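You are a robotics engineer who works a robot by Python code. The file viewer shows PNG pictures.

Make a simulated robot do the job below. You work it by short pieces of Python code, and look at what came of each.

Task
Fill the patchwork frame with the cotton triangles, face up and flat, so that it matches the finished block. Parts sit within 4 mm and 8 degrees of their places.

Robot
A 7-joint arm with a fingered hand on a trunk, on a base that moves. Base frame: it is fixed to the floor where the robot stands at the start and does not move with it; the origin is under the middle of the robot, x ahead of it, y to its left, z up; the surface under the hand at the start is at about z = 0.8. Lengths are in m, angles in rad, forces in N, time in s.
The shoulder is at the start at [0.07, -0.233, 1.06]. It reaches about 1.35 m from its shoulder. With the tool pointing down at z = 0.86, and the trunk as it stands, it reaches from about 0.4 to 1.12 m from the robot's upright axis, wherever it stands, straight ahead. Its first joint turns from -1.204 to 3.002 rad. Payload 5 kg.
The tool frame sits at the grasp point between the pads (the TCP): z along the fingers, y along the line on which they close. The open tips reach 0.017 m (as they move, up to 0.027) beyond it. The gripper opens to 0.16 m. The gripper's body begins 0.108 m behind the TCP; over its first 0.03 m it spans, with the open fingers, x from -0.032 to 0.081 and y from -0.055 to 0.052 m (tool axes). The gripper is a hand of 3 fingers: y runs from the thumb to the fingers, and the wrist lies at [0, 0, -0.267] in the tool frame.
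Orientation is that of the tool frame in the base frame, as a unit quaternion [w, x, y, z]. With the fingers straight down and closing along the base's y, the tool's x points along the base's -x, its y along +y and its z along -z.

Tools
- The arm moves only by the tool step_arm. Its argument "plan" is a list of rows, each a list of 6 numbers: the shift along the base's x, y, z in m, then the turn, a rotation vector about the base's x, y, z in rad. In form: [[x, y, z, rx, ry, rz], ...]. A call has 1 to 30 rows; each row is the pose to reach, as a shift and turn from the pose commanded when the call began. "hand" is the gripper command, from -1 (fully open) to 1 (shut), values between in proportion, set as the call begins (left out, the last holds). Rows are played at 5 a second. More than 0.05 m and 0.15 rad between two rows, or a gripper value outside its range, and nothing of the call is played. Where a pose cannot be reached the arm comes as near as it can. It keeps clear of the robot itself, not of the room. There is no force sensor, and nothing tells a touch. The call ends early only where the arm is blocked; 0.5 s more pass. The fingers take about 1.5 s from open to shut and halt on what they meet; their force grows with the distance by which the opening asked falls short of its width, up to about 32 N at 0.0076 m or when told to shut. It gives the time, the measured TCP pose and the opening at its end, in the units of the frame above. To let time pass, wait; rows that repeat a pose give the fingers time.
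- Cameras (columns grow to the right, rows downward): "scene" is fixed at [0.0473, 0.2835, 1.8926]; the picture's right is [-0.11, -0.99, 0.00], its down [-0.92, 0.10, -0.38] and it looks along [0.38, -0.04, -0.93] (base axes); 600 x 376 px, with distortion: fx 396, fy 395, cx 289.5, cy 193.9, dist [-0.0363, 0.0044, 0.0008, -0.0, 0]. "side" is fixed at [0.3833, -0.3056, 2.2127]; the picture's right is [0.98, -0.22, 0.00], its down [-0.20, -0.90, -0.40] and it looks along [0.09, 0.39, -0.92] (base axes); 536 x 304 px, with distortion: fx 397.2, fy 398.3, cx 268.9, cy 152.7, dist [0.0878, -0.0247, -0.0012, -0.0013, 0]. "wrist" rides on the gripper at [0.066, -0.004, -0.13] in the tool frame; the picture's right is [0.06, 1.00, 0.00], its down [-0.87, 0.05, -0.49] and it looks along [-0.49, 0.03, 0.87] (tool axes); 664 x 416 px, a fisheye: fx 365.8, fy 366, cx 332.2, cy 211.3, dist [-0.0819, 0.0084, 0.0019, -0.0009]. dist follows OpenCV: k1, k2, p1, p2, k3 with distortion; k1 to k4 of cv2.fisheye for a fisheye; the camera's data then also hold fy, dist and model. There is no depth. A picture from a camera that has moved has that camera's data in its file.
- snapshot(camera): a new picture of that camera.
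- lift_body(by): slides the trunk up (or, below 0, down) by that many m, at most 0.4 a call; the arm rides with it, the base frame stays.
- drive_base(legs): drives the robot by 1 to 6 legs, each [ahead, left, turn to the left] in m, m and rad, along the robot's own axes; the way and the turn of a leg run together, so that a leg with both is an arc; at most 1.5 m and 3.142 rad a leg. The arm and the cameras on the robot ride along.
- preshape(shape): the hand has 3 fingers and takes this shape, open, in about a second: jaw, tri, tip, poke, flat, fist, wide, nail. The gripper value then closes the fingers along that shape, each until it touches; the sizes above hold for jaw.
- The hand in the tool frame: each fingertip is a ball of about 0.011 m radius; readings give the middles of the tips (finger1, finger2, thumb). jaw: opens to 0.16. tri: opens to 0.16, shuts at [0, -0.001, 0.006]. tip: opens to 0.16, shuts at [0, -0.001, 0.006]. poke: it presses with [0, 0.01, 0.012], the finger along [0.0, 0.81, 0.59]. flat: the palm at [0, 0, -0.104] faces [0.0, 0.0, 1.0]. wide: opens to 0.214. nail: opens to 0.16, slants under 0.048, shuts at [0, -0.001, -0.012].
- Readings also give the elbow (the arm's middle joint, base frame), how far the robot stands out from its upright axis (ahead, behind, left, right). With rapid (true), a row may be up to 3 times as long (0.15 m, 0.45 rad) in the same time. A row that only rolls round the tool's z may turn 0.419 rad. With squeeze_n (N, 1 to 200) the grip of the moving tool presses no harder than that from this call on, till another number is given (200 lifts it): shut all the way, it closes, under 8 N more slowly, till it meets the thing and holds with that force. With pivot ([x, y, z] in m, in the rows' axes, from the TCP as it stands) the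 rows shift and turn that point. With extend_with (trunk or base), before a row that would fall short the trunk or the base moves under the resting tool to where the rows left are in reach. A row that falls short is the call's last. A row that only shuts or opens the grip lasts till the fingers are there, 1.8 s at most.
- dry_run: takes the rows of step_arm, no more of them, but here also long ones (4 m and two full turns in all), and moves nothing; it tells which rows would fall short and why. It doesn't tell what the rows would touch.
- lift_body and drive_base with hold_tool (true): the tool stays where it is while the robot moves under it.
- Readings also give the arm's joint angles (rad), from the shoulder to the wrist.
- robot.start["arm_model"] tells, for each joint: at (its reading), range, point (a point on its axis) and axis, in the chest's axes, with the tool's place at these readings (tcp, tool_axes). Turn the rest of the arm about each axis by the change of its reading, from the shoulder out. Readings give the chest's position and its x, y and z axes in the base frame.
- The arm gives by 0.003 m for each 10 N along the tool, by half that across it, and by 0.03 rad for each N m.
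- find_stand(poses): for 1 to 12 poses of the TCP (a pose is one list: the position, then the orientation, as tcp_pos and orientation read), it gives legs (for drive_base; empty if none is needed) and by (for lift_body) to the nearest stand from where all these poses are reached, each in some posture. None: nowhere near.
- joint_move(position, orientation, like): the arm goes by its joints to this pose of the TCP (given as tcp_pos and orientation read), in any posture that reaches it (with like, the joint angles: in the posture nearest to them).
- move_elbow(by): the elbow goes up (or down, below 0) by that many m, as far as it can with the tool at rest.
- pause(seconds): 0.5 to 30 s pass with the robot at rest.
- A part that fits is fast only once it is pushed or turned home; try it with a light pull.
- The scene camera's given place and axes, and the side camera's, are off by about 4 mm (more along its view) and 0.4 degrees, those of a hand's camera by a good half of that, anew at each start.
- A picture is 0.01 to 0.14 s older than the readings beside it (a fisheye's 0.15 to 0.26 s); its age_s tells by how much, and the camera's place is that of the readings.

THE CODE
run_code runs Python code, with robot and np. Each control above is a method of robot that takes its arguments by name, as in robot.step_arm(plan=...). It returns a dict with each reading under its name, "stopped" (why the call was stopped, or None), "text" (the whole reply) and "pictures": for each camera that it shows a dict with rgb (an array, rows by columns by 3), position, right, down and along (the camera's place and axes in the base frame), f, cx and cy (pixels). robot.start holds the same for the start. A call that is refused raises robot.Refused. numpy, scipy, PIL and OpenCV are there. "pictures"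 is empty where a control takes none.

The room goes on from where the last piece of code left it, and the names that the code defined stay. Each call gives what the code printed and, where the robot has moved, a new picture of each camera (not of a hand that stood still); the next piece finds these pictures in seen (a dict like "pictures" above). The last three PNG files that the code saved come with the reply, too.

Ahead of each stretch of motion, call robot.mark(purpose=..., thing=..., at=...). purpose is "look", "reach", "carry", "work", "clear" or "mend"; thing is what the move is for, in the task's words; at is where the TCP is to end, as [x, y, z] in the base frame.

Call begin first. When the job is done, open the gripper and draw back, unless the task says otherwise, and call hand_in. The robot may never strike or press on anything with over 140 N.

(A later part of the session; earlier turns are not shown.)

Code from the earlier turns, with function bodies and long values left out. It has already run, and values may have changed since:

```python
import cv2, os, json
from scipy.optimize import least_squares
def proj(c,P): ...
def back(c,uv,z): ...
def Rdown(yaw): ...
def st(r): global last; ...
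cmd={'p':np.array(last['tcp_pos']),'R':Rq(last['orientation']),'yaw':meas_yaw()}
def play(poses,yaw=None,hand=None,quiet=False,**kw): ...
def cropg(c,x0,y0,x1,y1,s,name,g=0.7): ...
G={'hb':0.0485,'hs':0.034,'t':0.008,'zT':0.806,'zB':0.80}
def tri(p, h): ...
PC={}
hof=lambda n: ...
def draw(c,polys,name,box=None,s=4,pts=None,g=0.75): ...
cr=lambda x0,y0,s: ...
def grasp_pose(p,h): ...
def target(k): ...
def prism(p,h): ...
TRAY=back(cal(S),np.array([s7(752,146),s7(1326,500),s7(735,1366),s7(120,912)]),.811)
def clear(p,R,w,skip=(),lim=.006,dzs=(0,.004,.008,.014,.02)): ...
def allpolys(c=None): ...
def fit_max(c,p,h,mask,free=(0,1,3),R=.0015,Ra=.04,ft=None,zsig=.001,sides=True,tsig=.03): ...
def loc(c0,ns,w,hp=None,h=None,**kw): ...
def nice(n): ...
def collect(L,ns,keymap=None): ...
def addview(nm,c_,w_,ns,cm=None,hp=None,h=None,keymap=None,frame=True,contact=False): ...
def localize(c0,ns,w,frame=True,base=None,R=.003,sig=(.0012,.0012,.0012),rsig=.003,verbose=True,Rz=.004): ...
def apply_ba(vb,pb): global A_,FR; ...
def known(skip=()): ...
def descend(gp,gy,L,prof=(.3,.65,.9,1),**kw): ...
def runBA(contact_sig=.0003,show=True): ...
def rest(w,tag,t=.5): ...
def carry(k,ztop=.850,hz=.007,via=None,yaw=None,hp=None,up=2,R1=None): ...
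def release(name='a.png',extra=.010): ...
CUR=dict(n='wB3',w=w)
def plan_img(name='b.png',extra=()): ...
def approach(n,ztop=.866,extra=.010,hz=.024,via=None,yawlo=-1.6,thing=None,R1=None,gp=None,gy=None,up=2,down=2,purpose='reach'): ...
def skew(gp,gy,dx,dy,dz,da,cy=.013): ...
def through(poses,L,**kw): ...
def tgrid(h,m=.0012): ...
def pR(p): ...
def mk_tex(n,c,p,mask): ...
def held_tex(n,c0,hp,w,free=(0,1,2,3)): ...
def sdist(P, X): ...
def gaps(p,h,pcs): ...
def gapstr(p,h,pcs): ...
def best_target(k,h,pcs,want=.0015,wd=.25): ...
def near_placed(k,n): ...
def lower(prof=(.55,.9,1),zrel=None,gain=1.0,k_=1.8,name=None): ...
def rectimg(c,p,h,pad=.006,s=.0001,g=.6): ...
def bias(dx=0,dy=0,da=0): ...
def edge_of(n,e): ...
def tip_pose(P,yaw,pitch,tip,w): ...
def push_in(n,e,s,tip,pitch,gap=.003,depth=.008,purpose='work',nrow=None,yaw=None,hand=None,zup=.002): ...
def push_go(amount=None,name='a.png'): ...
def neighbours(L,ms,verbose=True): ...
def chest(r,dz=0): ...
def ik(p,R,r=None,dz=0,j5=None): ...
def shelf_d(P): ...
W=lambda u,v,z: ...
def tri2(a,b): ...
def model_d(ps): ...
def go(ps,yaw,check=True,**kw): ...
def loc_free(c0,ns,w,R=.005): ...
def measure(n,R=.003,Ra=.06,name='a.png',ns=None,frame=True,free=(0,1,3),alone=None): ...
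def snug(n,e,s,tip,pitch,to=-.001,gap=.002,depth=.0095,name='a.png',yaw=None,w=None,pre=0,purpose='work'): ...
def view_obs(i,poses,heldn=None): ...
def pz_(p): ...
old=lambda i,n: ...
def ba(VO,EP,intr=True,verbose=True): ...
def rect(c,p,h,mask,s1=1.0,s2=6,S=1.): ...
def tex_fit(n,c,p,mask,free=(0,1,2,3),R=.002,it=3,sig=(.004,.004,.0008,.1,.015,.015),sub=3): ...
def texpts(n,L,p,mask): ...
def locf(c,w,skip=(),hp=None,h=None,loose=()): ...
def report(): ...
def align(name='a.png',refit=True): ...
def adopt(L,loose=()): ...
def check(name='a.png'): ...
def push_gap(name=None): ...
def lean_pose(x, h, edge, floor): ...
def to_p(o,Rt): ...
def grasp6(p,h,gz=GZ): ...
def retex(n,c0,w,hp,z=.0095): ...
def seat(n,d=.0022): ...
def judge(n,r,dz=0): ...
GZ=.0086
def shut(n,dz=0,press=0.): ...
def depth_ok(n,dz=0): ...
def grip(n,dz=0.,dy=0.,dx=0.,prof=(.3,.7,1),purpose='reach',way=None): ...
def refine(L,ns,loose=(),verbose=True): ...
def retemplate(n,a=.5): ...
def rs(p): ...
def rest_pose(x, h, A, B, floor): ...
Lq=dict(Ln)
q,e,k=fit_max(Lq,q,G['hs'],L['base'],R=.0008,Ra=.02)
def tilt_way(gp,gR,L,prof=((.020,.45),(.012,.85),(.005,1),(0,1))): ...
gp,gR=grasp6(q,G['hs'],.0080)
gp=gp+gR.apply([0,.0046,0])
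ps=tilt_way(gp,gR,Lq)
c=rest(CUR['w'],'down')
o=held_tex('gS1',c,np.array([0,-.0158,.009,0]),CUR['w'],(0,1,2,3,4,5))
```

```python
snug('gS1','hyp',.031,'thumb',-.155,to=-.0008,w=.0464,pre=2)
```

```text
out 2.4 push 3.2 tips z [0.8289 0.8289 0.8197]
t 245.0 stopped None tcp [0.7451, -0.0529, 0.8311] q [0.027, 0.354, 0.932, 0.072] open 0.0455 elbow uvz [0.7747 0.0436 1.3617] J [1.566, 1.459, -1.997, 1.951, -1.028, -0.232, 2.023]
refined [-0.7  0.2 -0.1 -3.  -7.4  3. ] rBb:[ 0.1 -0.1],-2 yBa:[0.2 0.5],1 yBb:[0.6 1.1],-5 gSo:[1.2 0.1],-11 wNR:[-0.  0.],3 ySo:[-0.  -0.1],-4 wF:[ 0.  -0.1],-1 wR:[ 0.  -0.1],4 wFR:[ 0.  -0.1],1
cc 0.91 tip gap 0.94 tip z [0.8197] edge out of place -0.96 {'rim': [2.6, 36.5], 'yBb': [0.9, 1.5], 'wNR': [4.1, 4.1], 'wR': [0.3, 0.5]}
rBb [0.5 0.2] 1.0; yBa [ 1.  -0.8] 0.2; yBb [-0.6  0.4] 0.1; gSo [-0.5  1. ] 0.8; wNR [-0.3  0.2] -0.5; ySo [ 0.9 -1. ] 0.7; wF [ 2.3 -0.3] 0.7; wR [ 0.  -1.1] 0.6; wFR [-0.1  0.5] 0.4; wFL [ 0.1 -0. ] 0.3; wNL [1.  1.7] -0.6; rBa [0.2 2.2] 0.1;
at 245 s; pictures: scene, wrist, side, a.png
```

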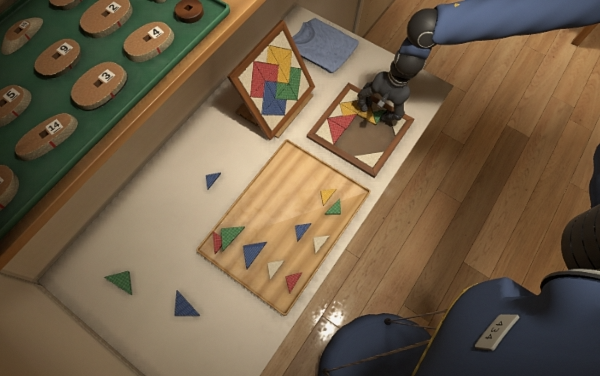

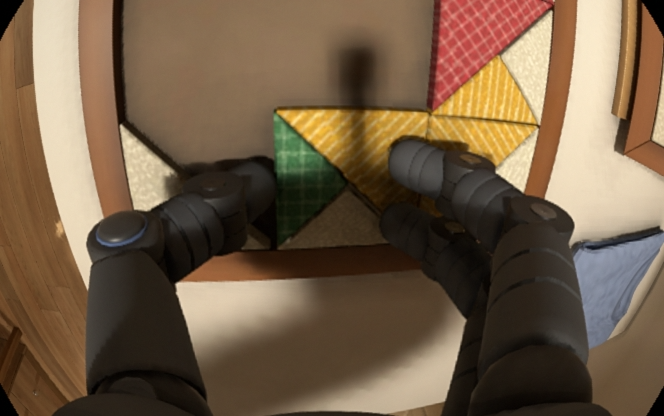

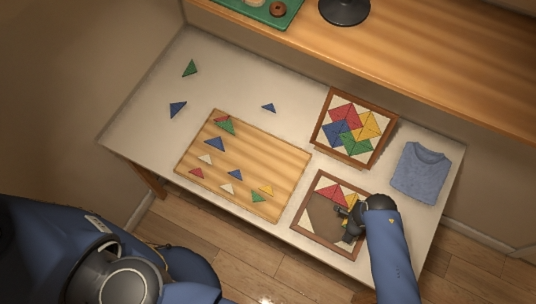

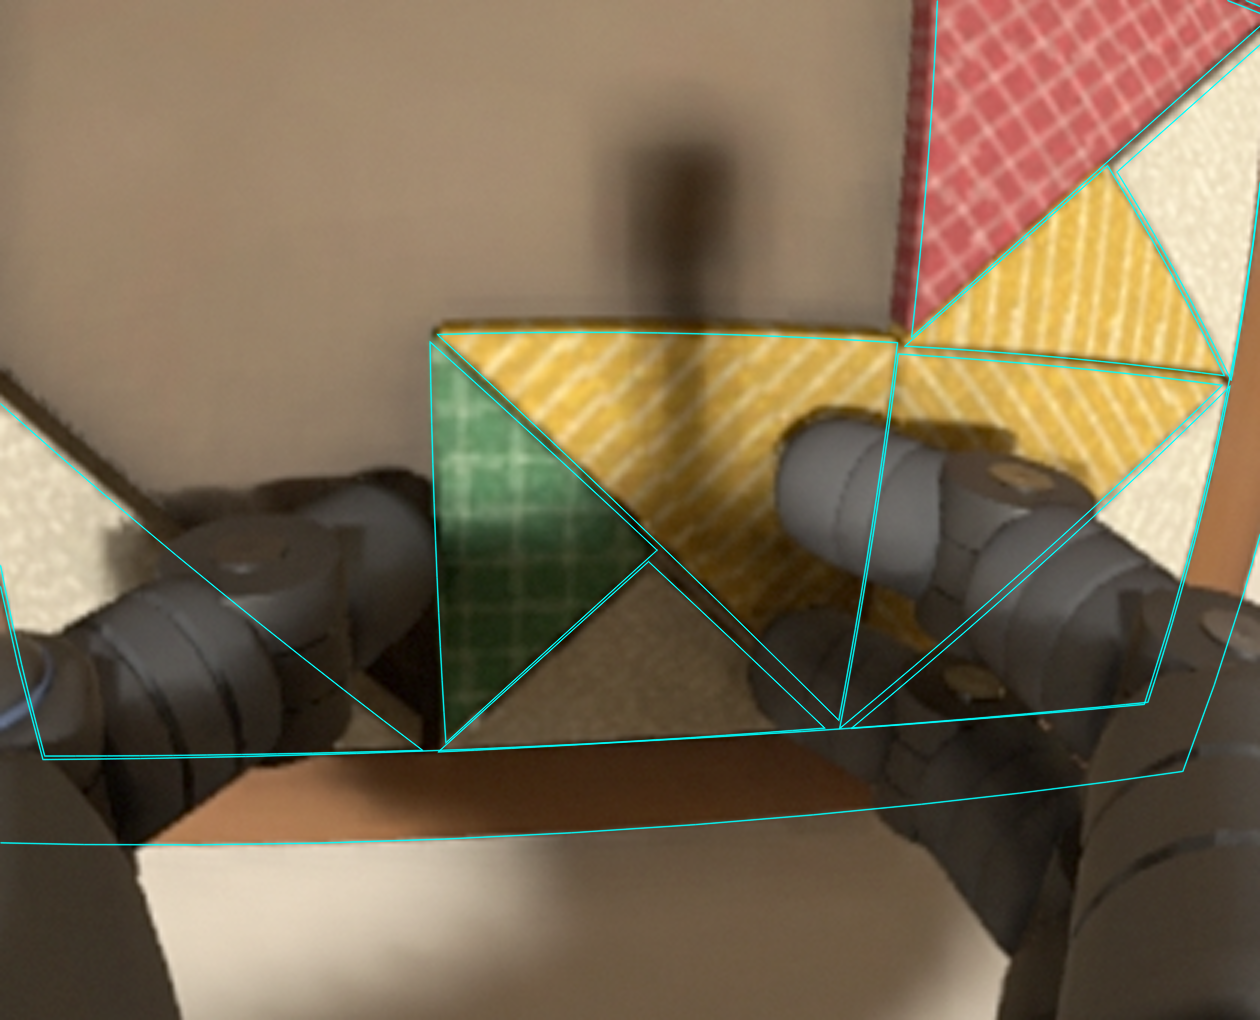

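```python
approach('gB2',ztop=.858,hz=.022,via=W(.1,.52,0)[:2])
im=measure('gB2',alone=['gB2','bB2'])
```

```text
t 252.6 stopped None tcp [0.2838, 0.7253, 0.8405] q [-0.002, 0.888, 0.46, 0.0] open 0.0455 elbow uvz [0.0547 0.4829 1.3678] J [1.585, -0.23, -2.135, 0.925, -1.103, 0.335, -1.997]
   gB2 [1.1 5.3 1.1 1.1] 0.326 [124, 88, 62]
   bB2 [ 1.   3.8  0.2 -5.9] 0.415 [50, 78, 124]
camera z corrected by -0.6
gB2 moved [ 0.  0.  0. -0.] 0.325 [124, 88, 62] z by size 0.5 tp [0.2829 0.7269 0.839 ]
clear {}
at 253 s; pictures: scene, wrist, side, a.png
```

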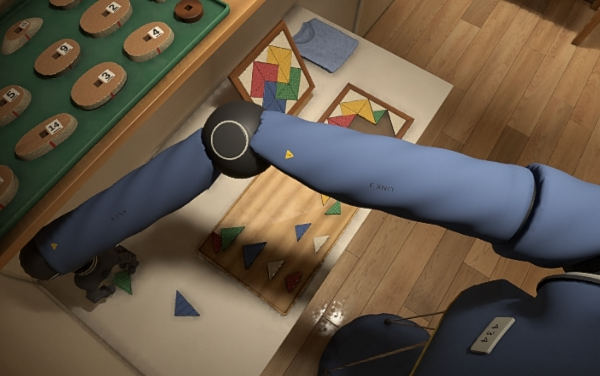

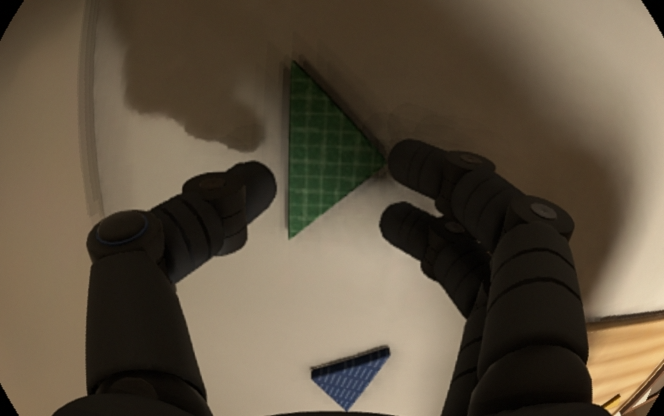

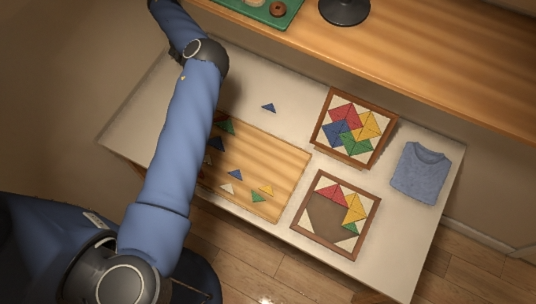

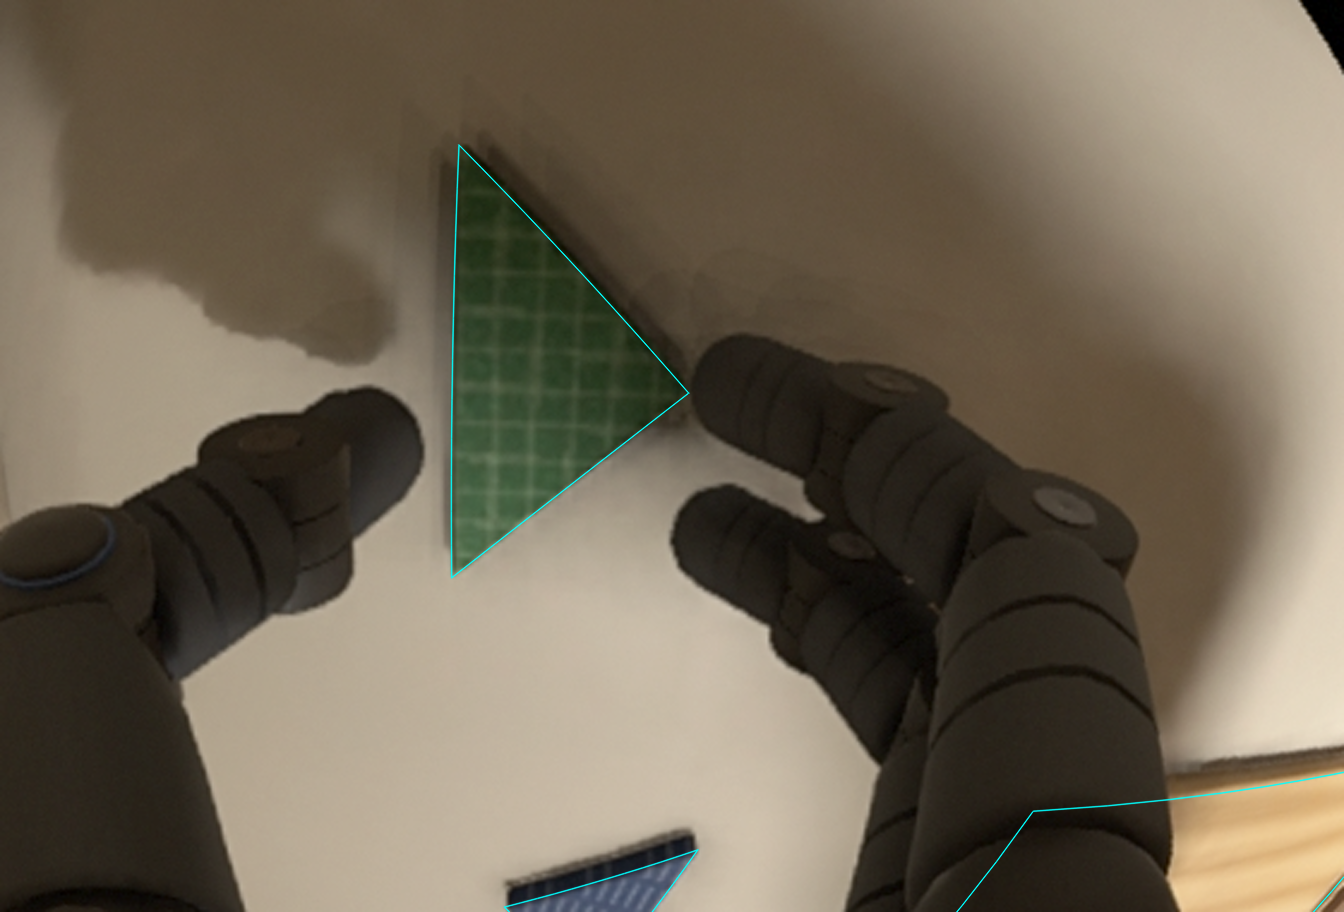

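```python
r=grip('gB2');CUR['want']=.0014
if CUR['ok']: im=carry('gBa',ztop=.858,yaw=np.radians(4),hz=.008,via=W(.1,.50,0)[:2])
```

```text
t 254.0 stopped None tcp [0.2834, 0.7317, 0.8187] q [-0.002, 0.888, 0.46, -0.001] open 0.0455 elbow uvz [0.0452 0.4761 1.3479] J [1.553, -0.255, -2.159, 0.862, -1.091, 0.349, -2.019]
before closing [ -1.  -19.2  14.1  -0.4] (0.96, 16512)
t 254.6 stopped None tcp [0.2846, 0.7314, 0.8186] q [-0.002, 0.888, 0.46, 0.0] open 0.0466 elbow uvz [0.0458 0.4783 1.3419] J [1.531, -0.255, -2.136, 0.838, -1.11, 0.325, -2.049]
before closing [ -1.7 -18.9   9.   -0.2] (0.97, 16512)
t 255.5 stopped None tcp [0.2832, 0.7323, 0.8183] q [-0.003, 0.888, 0.461, -0.001] open 0.0318 elbow uvz [0.0458 0.4783 1.3419] J [1.531, -0.255, -2.133, 0.838, -1.108, 0.326, -2.049]
[[0.0144, 0.0265, 0.0065], [-0.0152, 0.0292, 0.0062], [-0.0011, -0.0288, 0.0052]]
in hand [ -1.5 -19.4   9.3   1.4  -1.8  -6.9] (0.96, 15593)
grip ok True
t 262.0 stopped None tcp [0.7064, -0.0808, 0.8428] q [0.003, -0.039, 0.999, -0.002] open 0.0318 elbow uvz [0.7757 0.0511 1.3619] J [1.492, 1.447, -1.885, 1.976, -1.213, -0.171, 1.29]
held tex [ -1.5 -18.2   9.6  -1.3   4.3  19.1] 0.94 15580 edges [ -1.2 -18.3   9.3   2.4] 0.288 open 0.0318
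refined [-0.5  0.3 -0.  -0.8 -3.4 -1.2] wNR:[-0.1 -0. ],0 wR:[ 0.1 -0.1],2 wFR:[ 0. -0.],5 rBa:[ 0.1 -0. ],-1
aim off nominal uv [-0.4  0.2] -8 {'rim': [2.4, 2.7], 'yBb': [2.6, 2.6], 'gSo': [1.6, 1.7], 'wNR': [1.4, 1.4], 'wR': [2.5, 2.5]}
err xy [ 2.51 -1.11] yaw 1.0 tp [ 0.7067 -0.0812  0.8418] gaps now {'rim': [-0.2, 3.5], 'yBb': [3.4, 3.5], 'gSo': [0.8, 2.1], 'wNR': [0.1, 0.2], 'wR': [0.9, 1.3]}
at 262 s; pictures: scene, wrist, side, a.png
```

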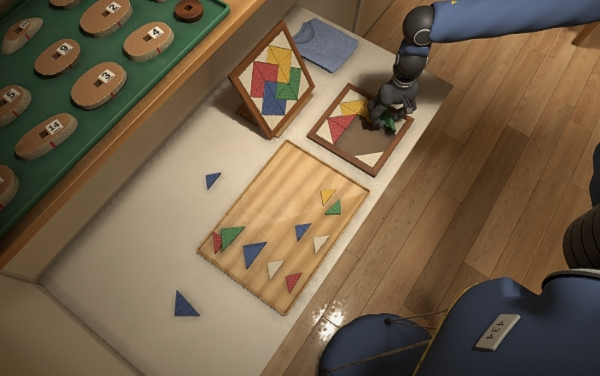

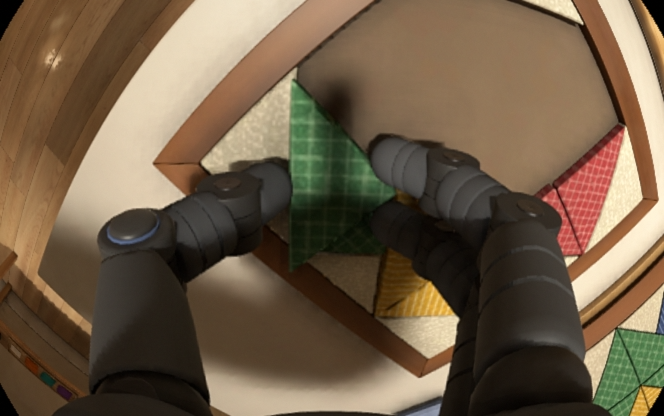

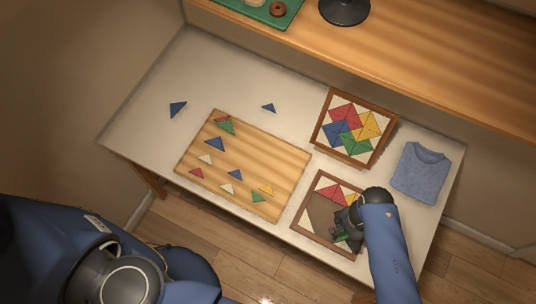

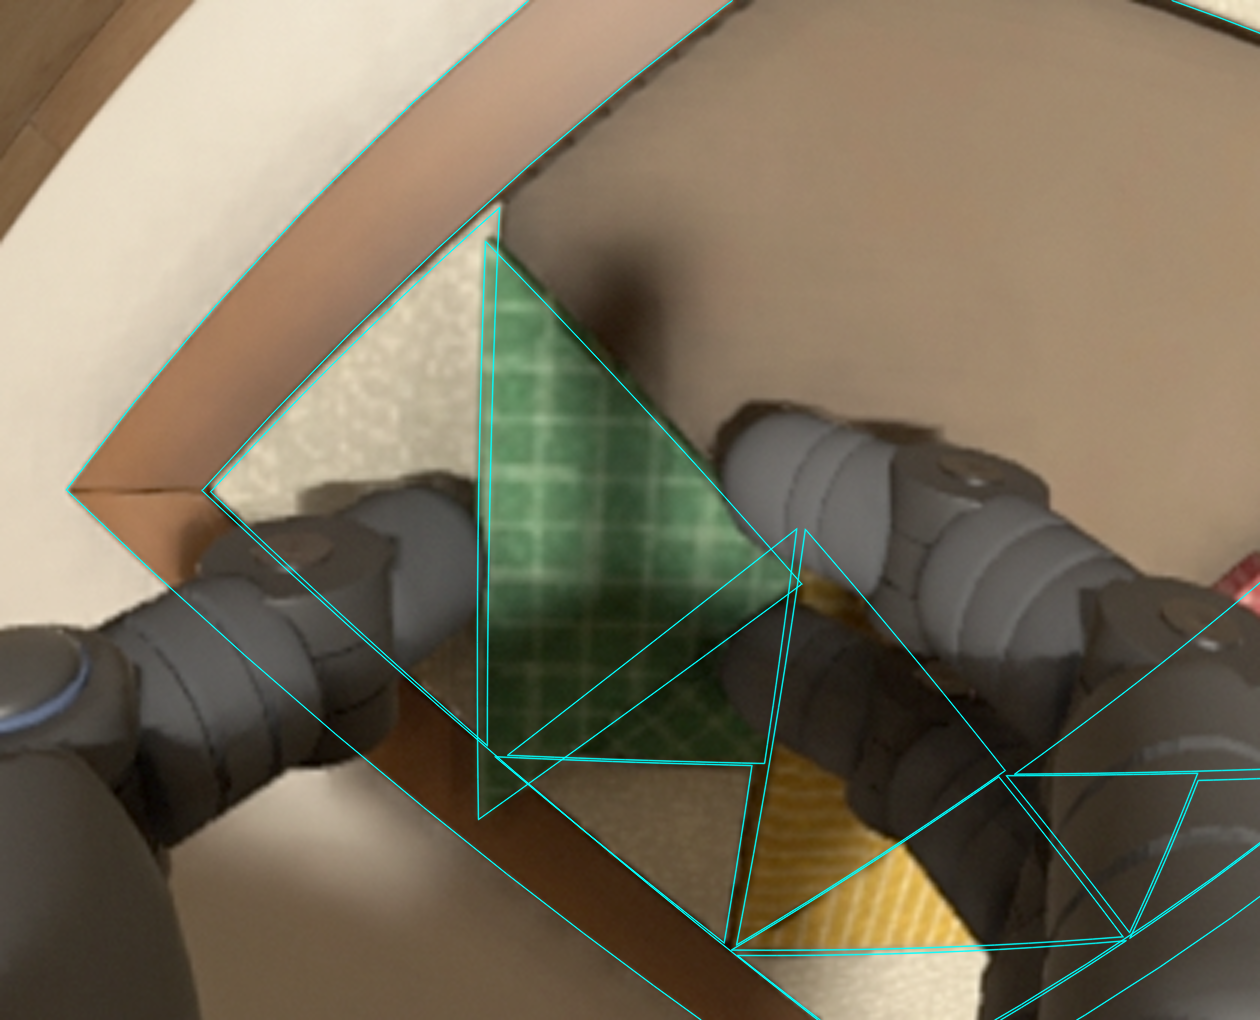

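```python
def depth_ok(n,dz=0):
    c=rest(CUR['w'],'down');h=hof(n);o=held_tex(n,c,np.array([0,-(h/2-.0052)-CUR.get('dy',0),.0096+dz,0]),CUR['w'],(0,1,2,3));print('before closing',np.round(o[0][:4]*1e3,1),o[1:]);return o
def grip(n,dz=0.,dy=0.,dx=0.,prof=(.35,.75,1),purpose='reach',way=None):
    p=PC[n]['p'];gp,gy=grasp_pose(p,hof(n));gp[2]=p[2]+GZ+dz;gp+=Rdown(gy).apply([dx,dy,0]);CUR['dy']=dy if way is None else min(way[-1][1]*1e-3,.0045)
    robot.mark(purpose=purpose,thing=nice(n),at=gp.tolist())
    if way is None: descend(gp,gy,CUR['L'],prof=prof)
    else: through([skew(gp,gy,*a) for a in way],CUR['L'])
    o=depth_ok(n,dz)
    if o[1]>.4 and o[0][2]>.0103+dz: play([(cmd['p']-[0,0,min(.0025,o[0][2]-.0086-dz)],cmd['R'])])
    return shut(n,dz)
bias(.1,.5)
lower(gain=.9)
if CUR['mingap']>.0006: im=release()
```

```text
t 264.1 stopped None tcp [0.7024, -0.0798, 0.8352] q [0.002, -0.035, 0.999, -0.001] open 0.0318 elbow uvz [0.773  0.0519 1.3608] J [1.48, 1.442, -1.887, 1.976, -1.201, -0.178, 1.302]
held tex [ -1.5 -18.2   9.6  -1.7   4.2  22.1] 0.94 15580 edges [ -0.9 -18.5   9.3   8. ] 0.292 open 0.0318
refined [-0.4  0.2 -0.1 -0.3 -3.3 -1. ] yBb:[0.3 0.1],-7 gSo:[-0.1 -0.1],11 wNR:[-0.2 -0.1],-2 wR:[ 0.1 -0.1],-1 wFR:[ 0.1 -0. ],1 rBa:[ 0.1 -0. ],-1
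aim off nominal uv [-0.6 -0.2] -10 {'rim': [2.4, 2.6], 'yBb': [2.9, 2.9], 'gSo': [1.4, 1.7], 'wNR': [1.4, 1.4], 'wR': [2.8, 2.8]}
err xy [-0.85  0.15] yaw 1.9 tp [ 0.7028 -0.0795  0.8347] gaps now {'rim': [2.2, 3.8], 'yBb': [3.1, 3.2], 'gSo': [1.6, 2.7], 'wNR': [2.0, 2.2], 'wR': [3.8, 3.8]}
worst corner mm 0.95 min gap 1.59
t 265.7 stopped None tcp [0.7024, -0.0798, 0.8352] q [0.002, -0.035, 0.999, -0.001] open 0.0412 elbow uvz [0.7716 0.0548 1.3599] J [1.48, 1.442, -1.887, 1.976, -1.201, -0.178, 1.302]
refined [-0.3  0.1 -0.3  0.6 -2.  -1.3] yBa:[0.4 0.2],4 yBb:[ 0.2 -0.1],0 gSo:[-0.1 -0.1],2 wNR:[-0.1 -0. ],-1 wR:[ 0.  -0.1],0 wFR:[ 0.  -0.1],0 rBa:[ 0.1 -0. ],-2
tex 0.94 edges-tex [-0.4  0.  -3.7] 0.37 corner heights [-0.   0.1  0.2] 0.94 FLAT
placed gBa err uv [-2.  -0.4] 11.2 slide in tool axes [0.01 0.04] 19.2 gaps {'rim': [1.6, 4.5], 'yBb': [3.7, 4.1], 'gSo': [2.6, 2.8], 'wNR': [1.1, 1.9], 'wR': [3.7, 4.0]}
at 266 s; pictures: scene, wrist, side, a.png
```

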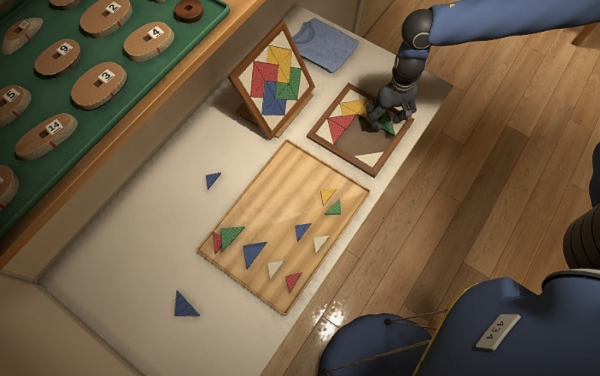

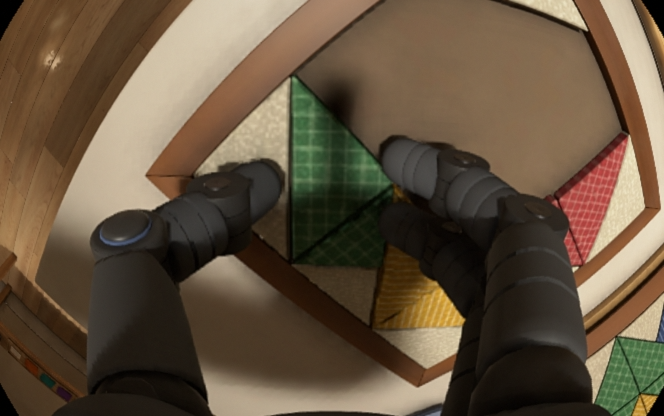

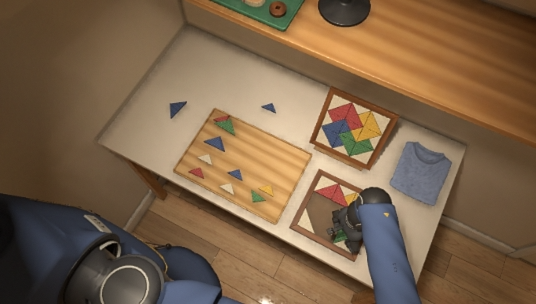

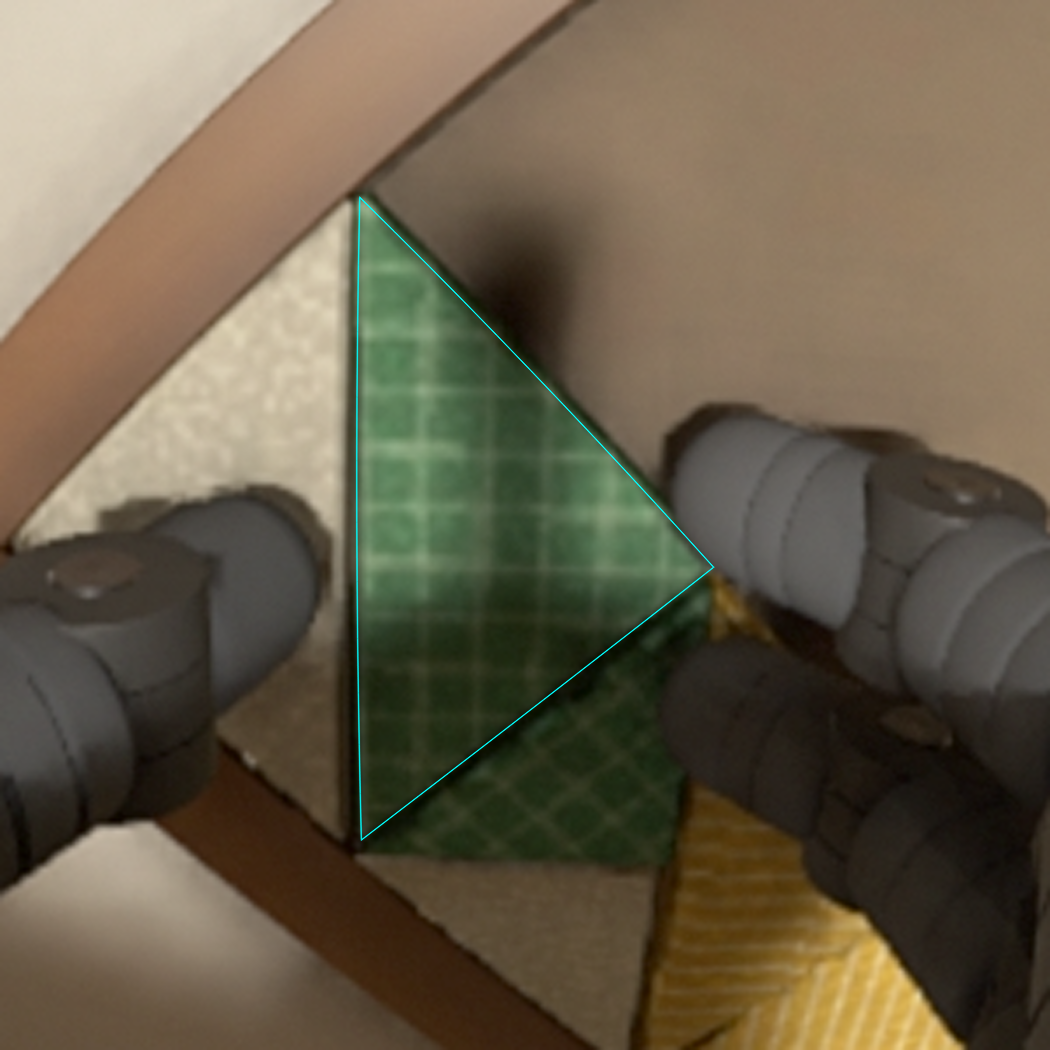

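```python
print([round(np.degrees(np.arctan2(*edge_of('gB2',e)[2][::-1]))) for e in ('hyp','L','R')])
snug('gB2','L',.025,'thumb',0,to=-.0002,yaw=cmd['yaw'],gap=.003,depth=.009)
```

```text
[-85, 140, 50]
out 1.8 push 2.0 tips z [0.8187 0.8187 0.8202]
t 267.4 stopped None tcp [0.6744, -0.0309, 0.8273] q [0.002, -0.035, 0.999, -0.001] open 0.0406 elbow uvz [0.7629 0.0979 1.3511] J [1.442, 1.356, -1.864, 1.998, -1.199, -0.204, 1.407]
refined [-0.3  0.1 -0.5  2.3 -3.2 -1.3] yBa:[0.5 0.4],5 yBb:[ 0.1 -0.1],0 gSo:[ 0.1 -0.1],-2 wNR:[ 0.4 -0.8],-3 ySo:[ 0.1 -0.2],0 wR:[ 0.1 -0. ],-1 wFR:[ 0.1 -0.2],0
cc None tip gap 2.71 tip z [0.8207] edge out of place -1.93 {'rim': [-0.3, 2.0], 'yBb': [4.5, 4.5], 'gSo': [2.3, 3.0], 'wNR': [-0.2, 0.6], 'wR': [3.2, 3.4]}
rBb [0.5 0.2] 1.0; yBa [ 1.  -0.6] 0.3; yBb [-0.6  0.4] 0.2; gSo [-0.5  0.9] 0.8; wNR [-0.4  0.2] -0.5; ySo [ 0.9 -1. ] 0.7; wF [ 2.3 -0.3] 0.7; wR [ 0.1 -1.1] 0.6; gBa [ 2.2 -0.7] -1.2; wFR [-0.   0.5] 0.4; wFL [ 0.1 -0. ] 0.3; wNL [1.  1.7] -0.6; rBa [0.2 2.2] 0.1;
at 268 s; pictures: scene, wrist, side, a.png
```

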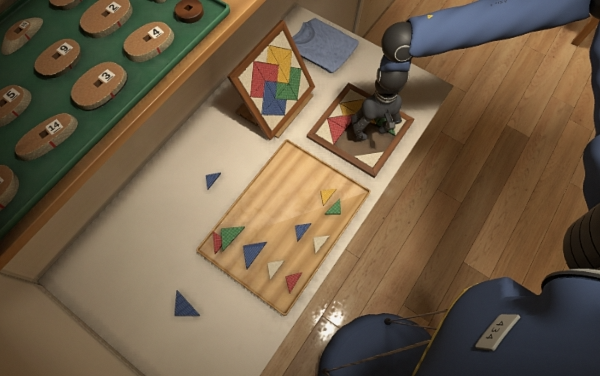

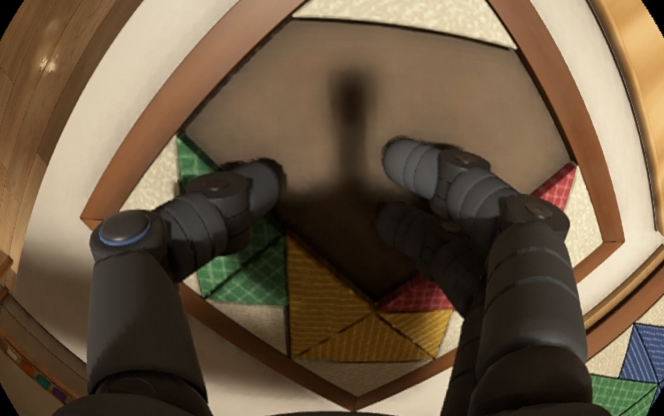

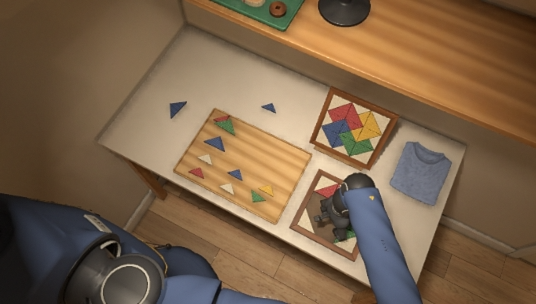

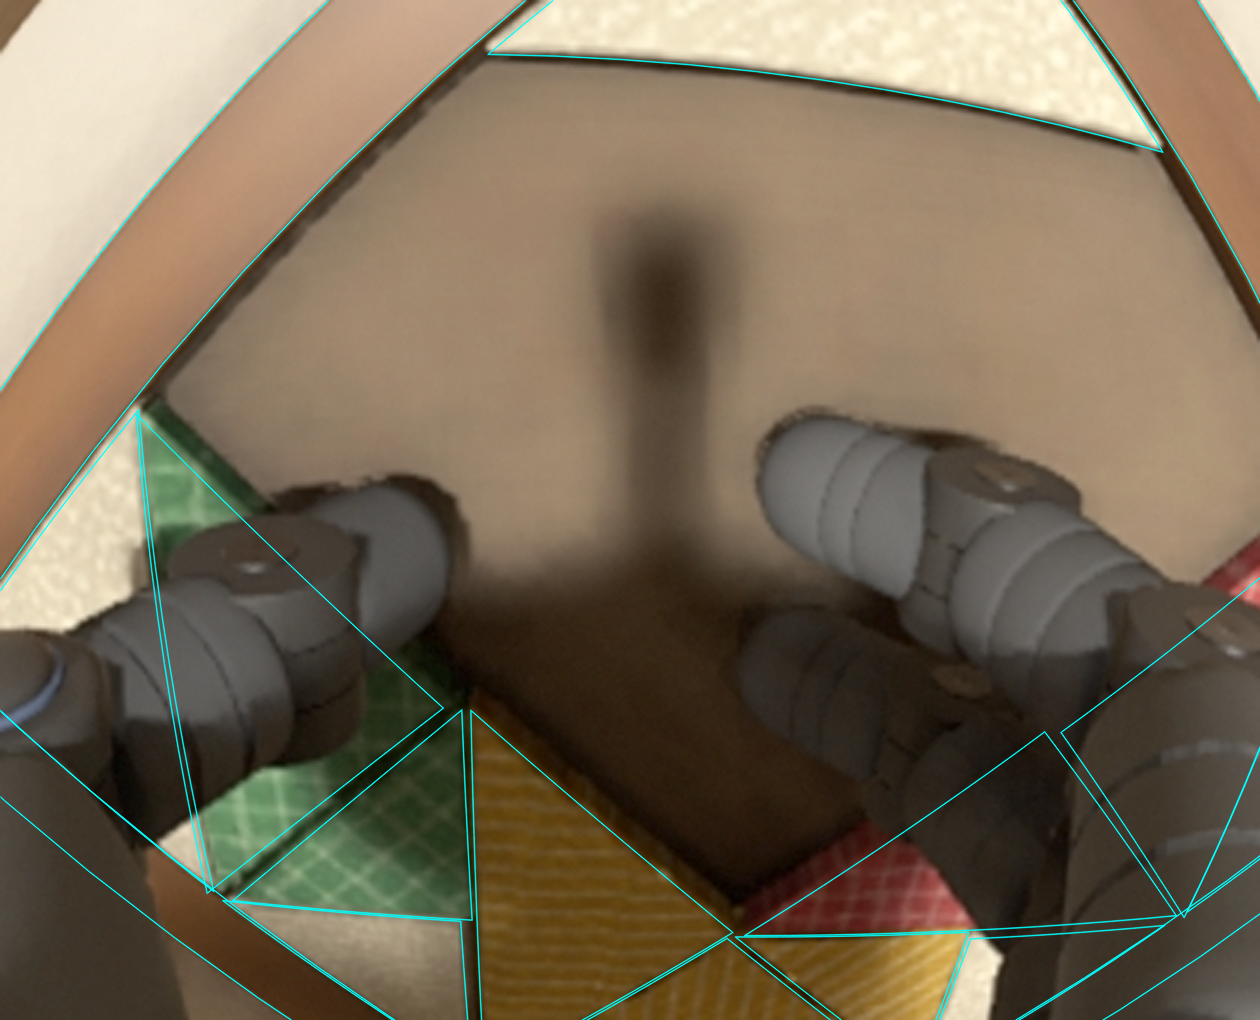

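```python
DIRTY={'gB2','wB4'};PC['gB2']['p']=(PC['gB2']['p']+target('gBa')+[.0008,-.0007,0,0,0,0])/2
def locf(c,w,skip=(),hp=None,h=None,loose=()):
    loose=set(loose)|DIRTY;ns=[m for m in known(skip) if PC[m].get('in')];L=loc(c,[m for m in ns if m[0]=='w' and m not in loose],w,hp,h,verbose=False);L=refine(L,ns,loose)
    for m in list(DIRTY):
        if m in L['seen']: PC[m]['p']=L['seen'][m];DIRTY.discard(m)
    return L
approach('gB1',ztop=.860,hz=.030)
L=loc_free(CUR['hov'],['bB1','bS2'],CUR['w']);CUR['L']=L;print(L['tp'])
draw(L,allpolys(L)+[TRAY],'a.png',(100,0,580,340),2.6);cropg(L,230,0,490,280,4,'b.png',.7)
```

```text
t 272.2 stopped None tcp [0.3851, 0.4312, 0.8582] q [-0.002, 0.385, 0.923, 0.001] open 0.0447 elbow uvz [0.4062 0.4702 1.338 ] J [1.508, 0.408, -1.826, 1.772, -1.304, -0.115, 3.014]
   bB1 [-1.3  0.3 -0.4 -3.3] 0.39 [124, 61, 1]
camera z corrected by 0.02
[0.38303417 0.43011341 0.85562092]
at 273 s; pictures: scene, wrist, side, a.png, b.png
```

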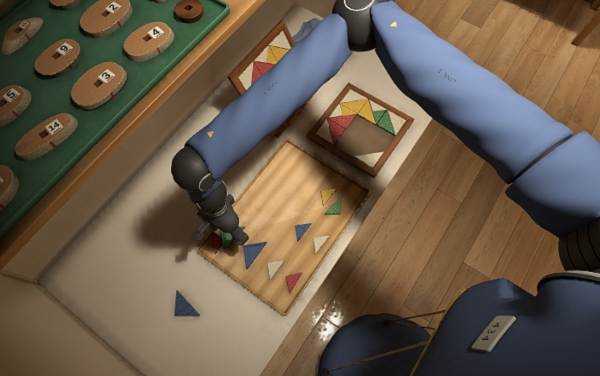

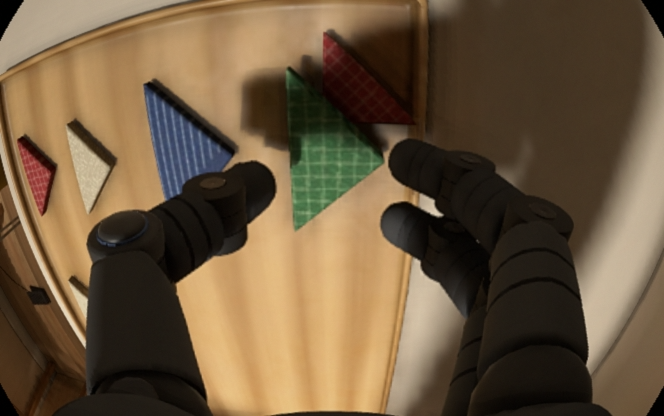

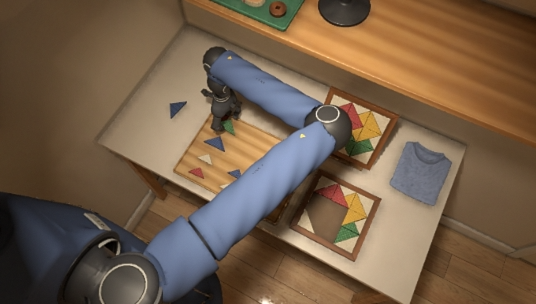

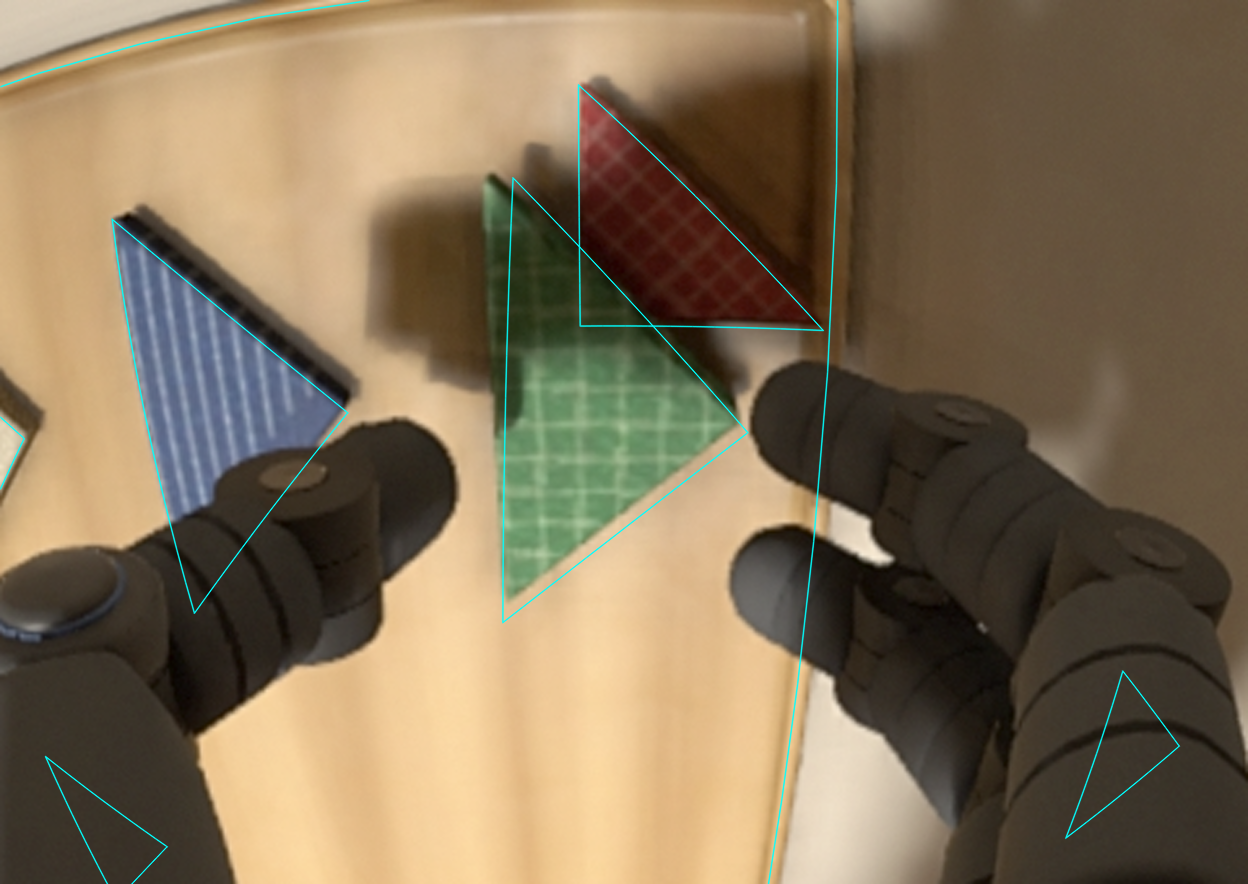

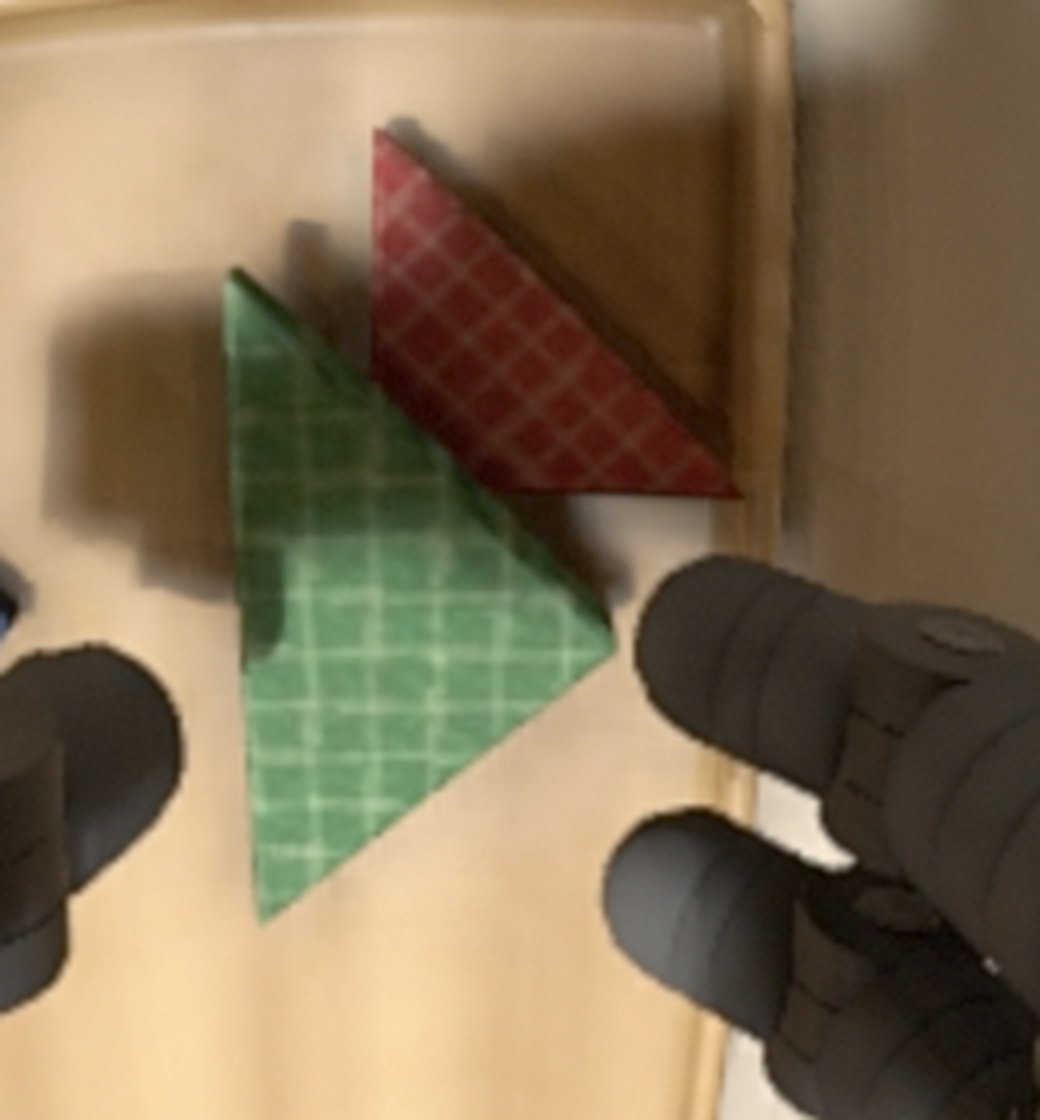

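```python
f=cr(230,0,4);obsT=[(0,f(614,655)),(1,f(222,282)),(2,f(261,927))];obsB=[(1,f(238,264))]
for dzc in (0,.001,.002,.003):
    Lq=dict(L);Lq['position']=L['position']+[0,0,dzc];Lq['tp']=L['tp']+[0,0,dzc];m2=L['base'].copy();cv2.fillConvexPoly(m2,np.round([f(614,640),f(238,250),f(215,282),f(261,927)]).astype(np.int32),1);m2=cv2.dilate(m2,np.ones((5,5)))
    q2,e2,k=fit_max(Lq,PC['rS1']['p'],G['hs'],m2,R=.003,Ra=.04);Y=tri(q2,G['hs']);j=1+int(np.argmin(np.linalg.norm(Y[1:,:2]-back(Lq,f(742,497),G['zT'])[:2],axis=1)))
    o_=least_squares(lambda x:np.concatenate([(proj(Lq,prism(rest_pose(x,G['hb'],Y[0],Y[j],.8043),G['hb'])[d][i])-uv) for d,ob in enumerate((obsT,obsB)) for i,uv in ob]),[.368,.417,.83],diff_step=1e-4)
    p=rest_pose(o_.x,G['hb'],Y[0],Y[j],.8043);q,e,k=fit_max(Lq,p,G['hb'],L['base'],R=.0008,Ra=.02);print(dzc,np.round(q2[[0,1,3]],4),round(e2,3),np.round(o_.fun,1),np.round(q,4),round(e,3))
    if dzc==.001: keep=(Lq,q,q2)
Lq,q,q2=keep
draw(Lq,[tri(q,G['hb']),prism(q,G['hb'])[1],tri(q2,G['hs']),TRAY],'a.png',(230,0,490,280),4,g=.6)
```

```text
0 [ 0.3635  0.4743 -1.5154] 0.376 [ 2.2  0.   0.2 -0.2 -1.4  2.5 -1.2 -1.4] [0.3671 0.4166 0.8218 0.8269 0.1571 0.0026] 0.329
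0.001 [ 0.3638  0.4742 -1.5124] 0.372 [ 1.8 -0.3  0.4  0.1 -1.3  1.9 -1.1 -1.1] [0.3674 0.4163 0.8218 0.8263 0.1574 0.0031] 0.337
0.002 [ 0.364   0.4742 -1.5135] 0.366 [ 1.4 -0.6  0.6  0.4 -1.1  1.4 -0.9 -0.8] [0.3676 0.416  0.8218 0.826  0.1571 0.0029] 0.341
0.003 [ 0.3642  0.4741 -1.5122] 0.358 [ 1.  -0.8  0.7  0.7 -1.   0.8 -0.8 -0.5] [0.3679 0.4157 0.8218 0.8269 0.1571 0.003 ] 0.341
at 273 s; pictures: a.png
```

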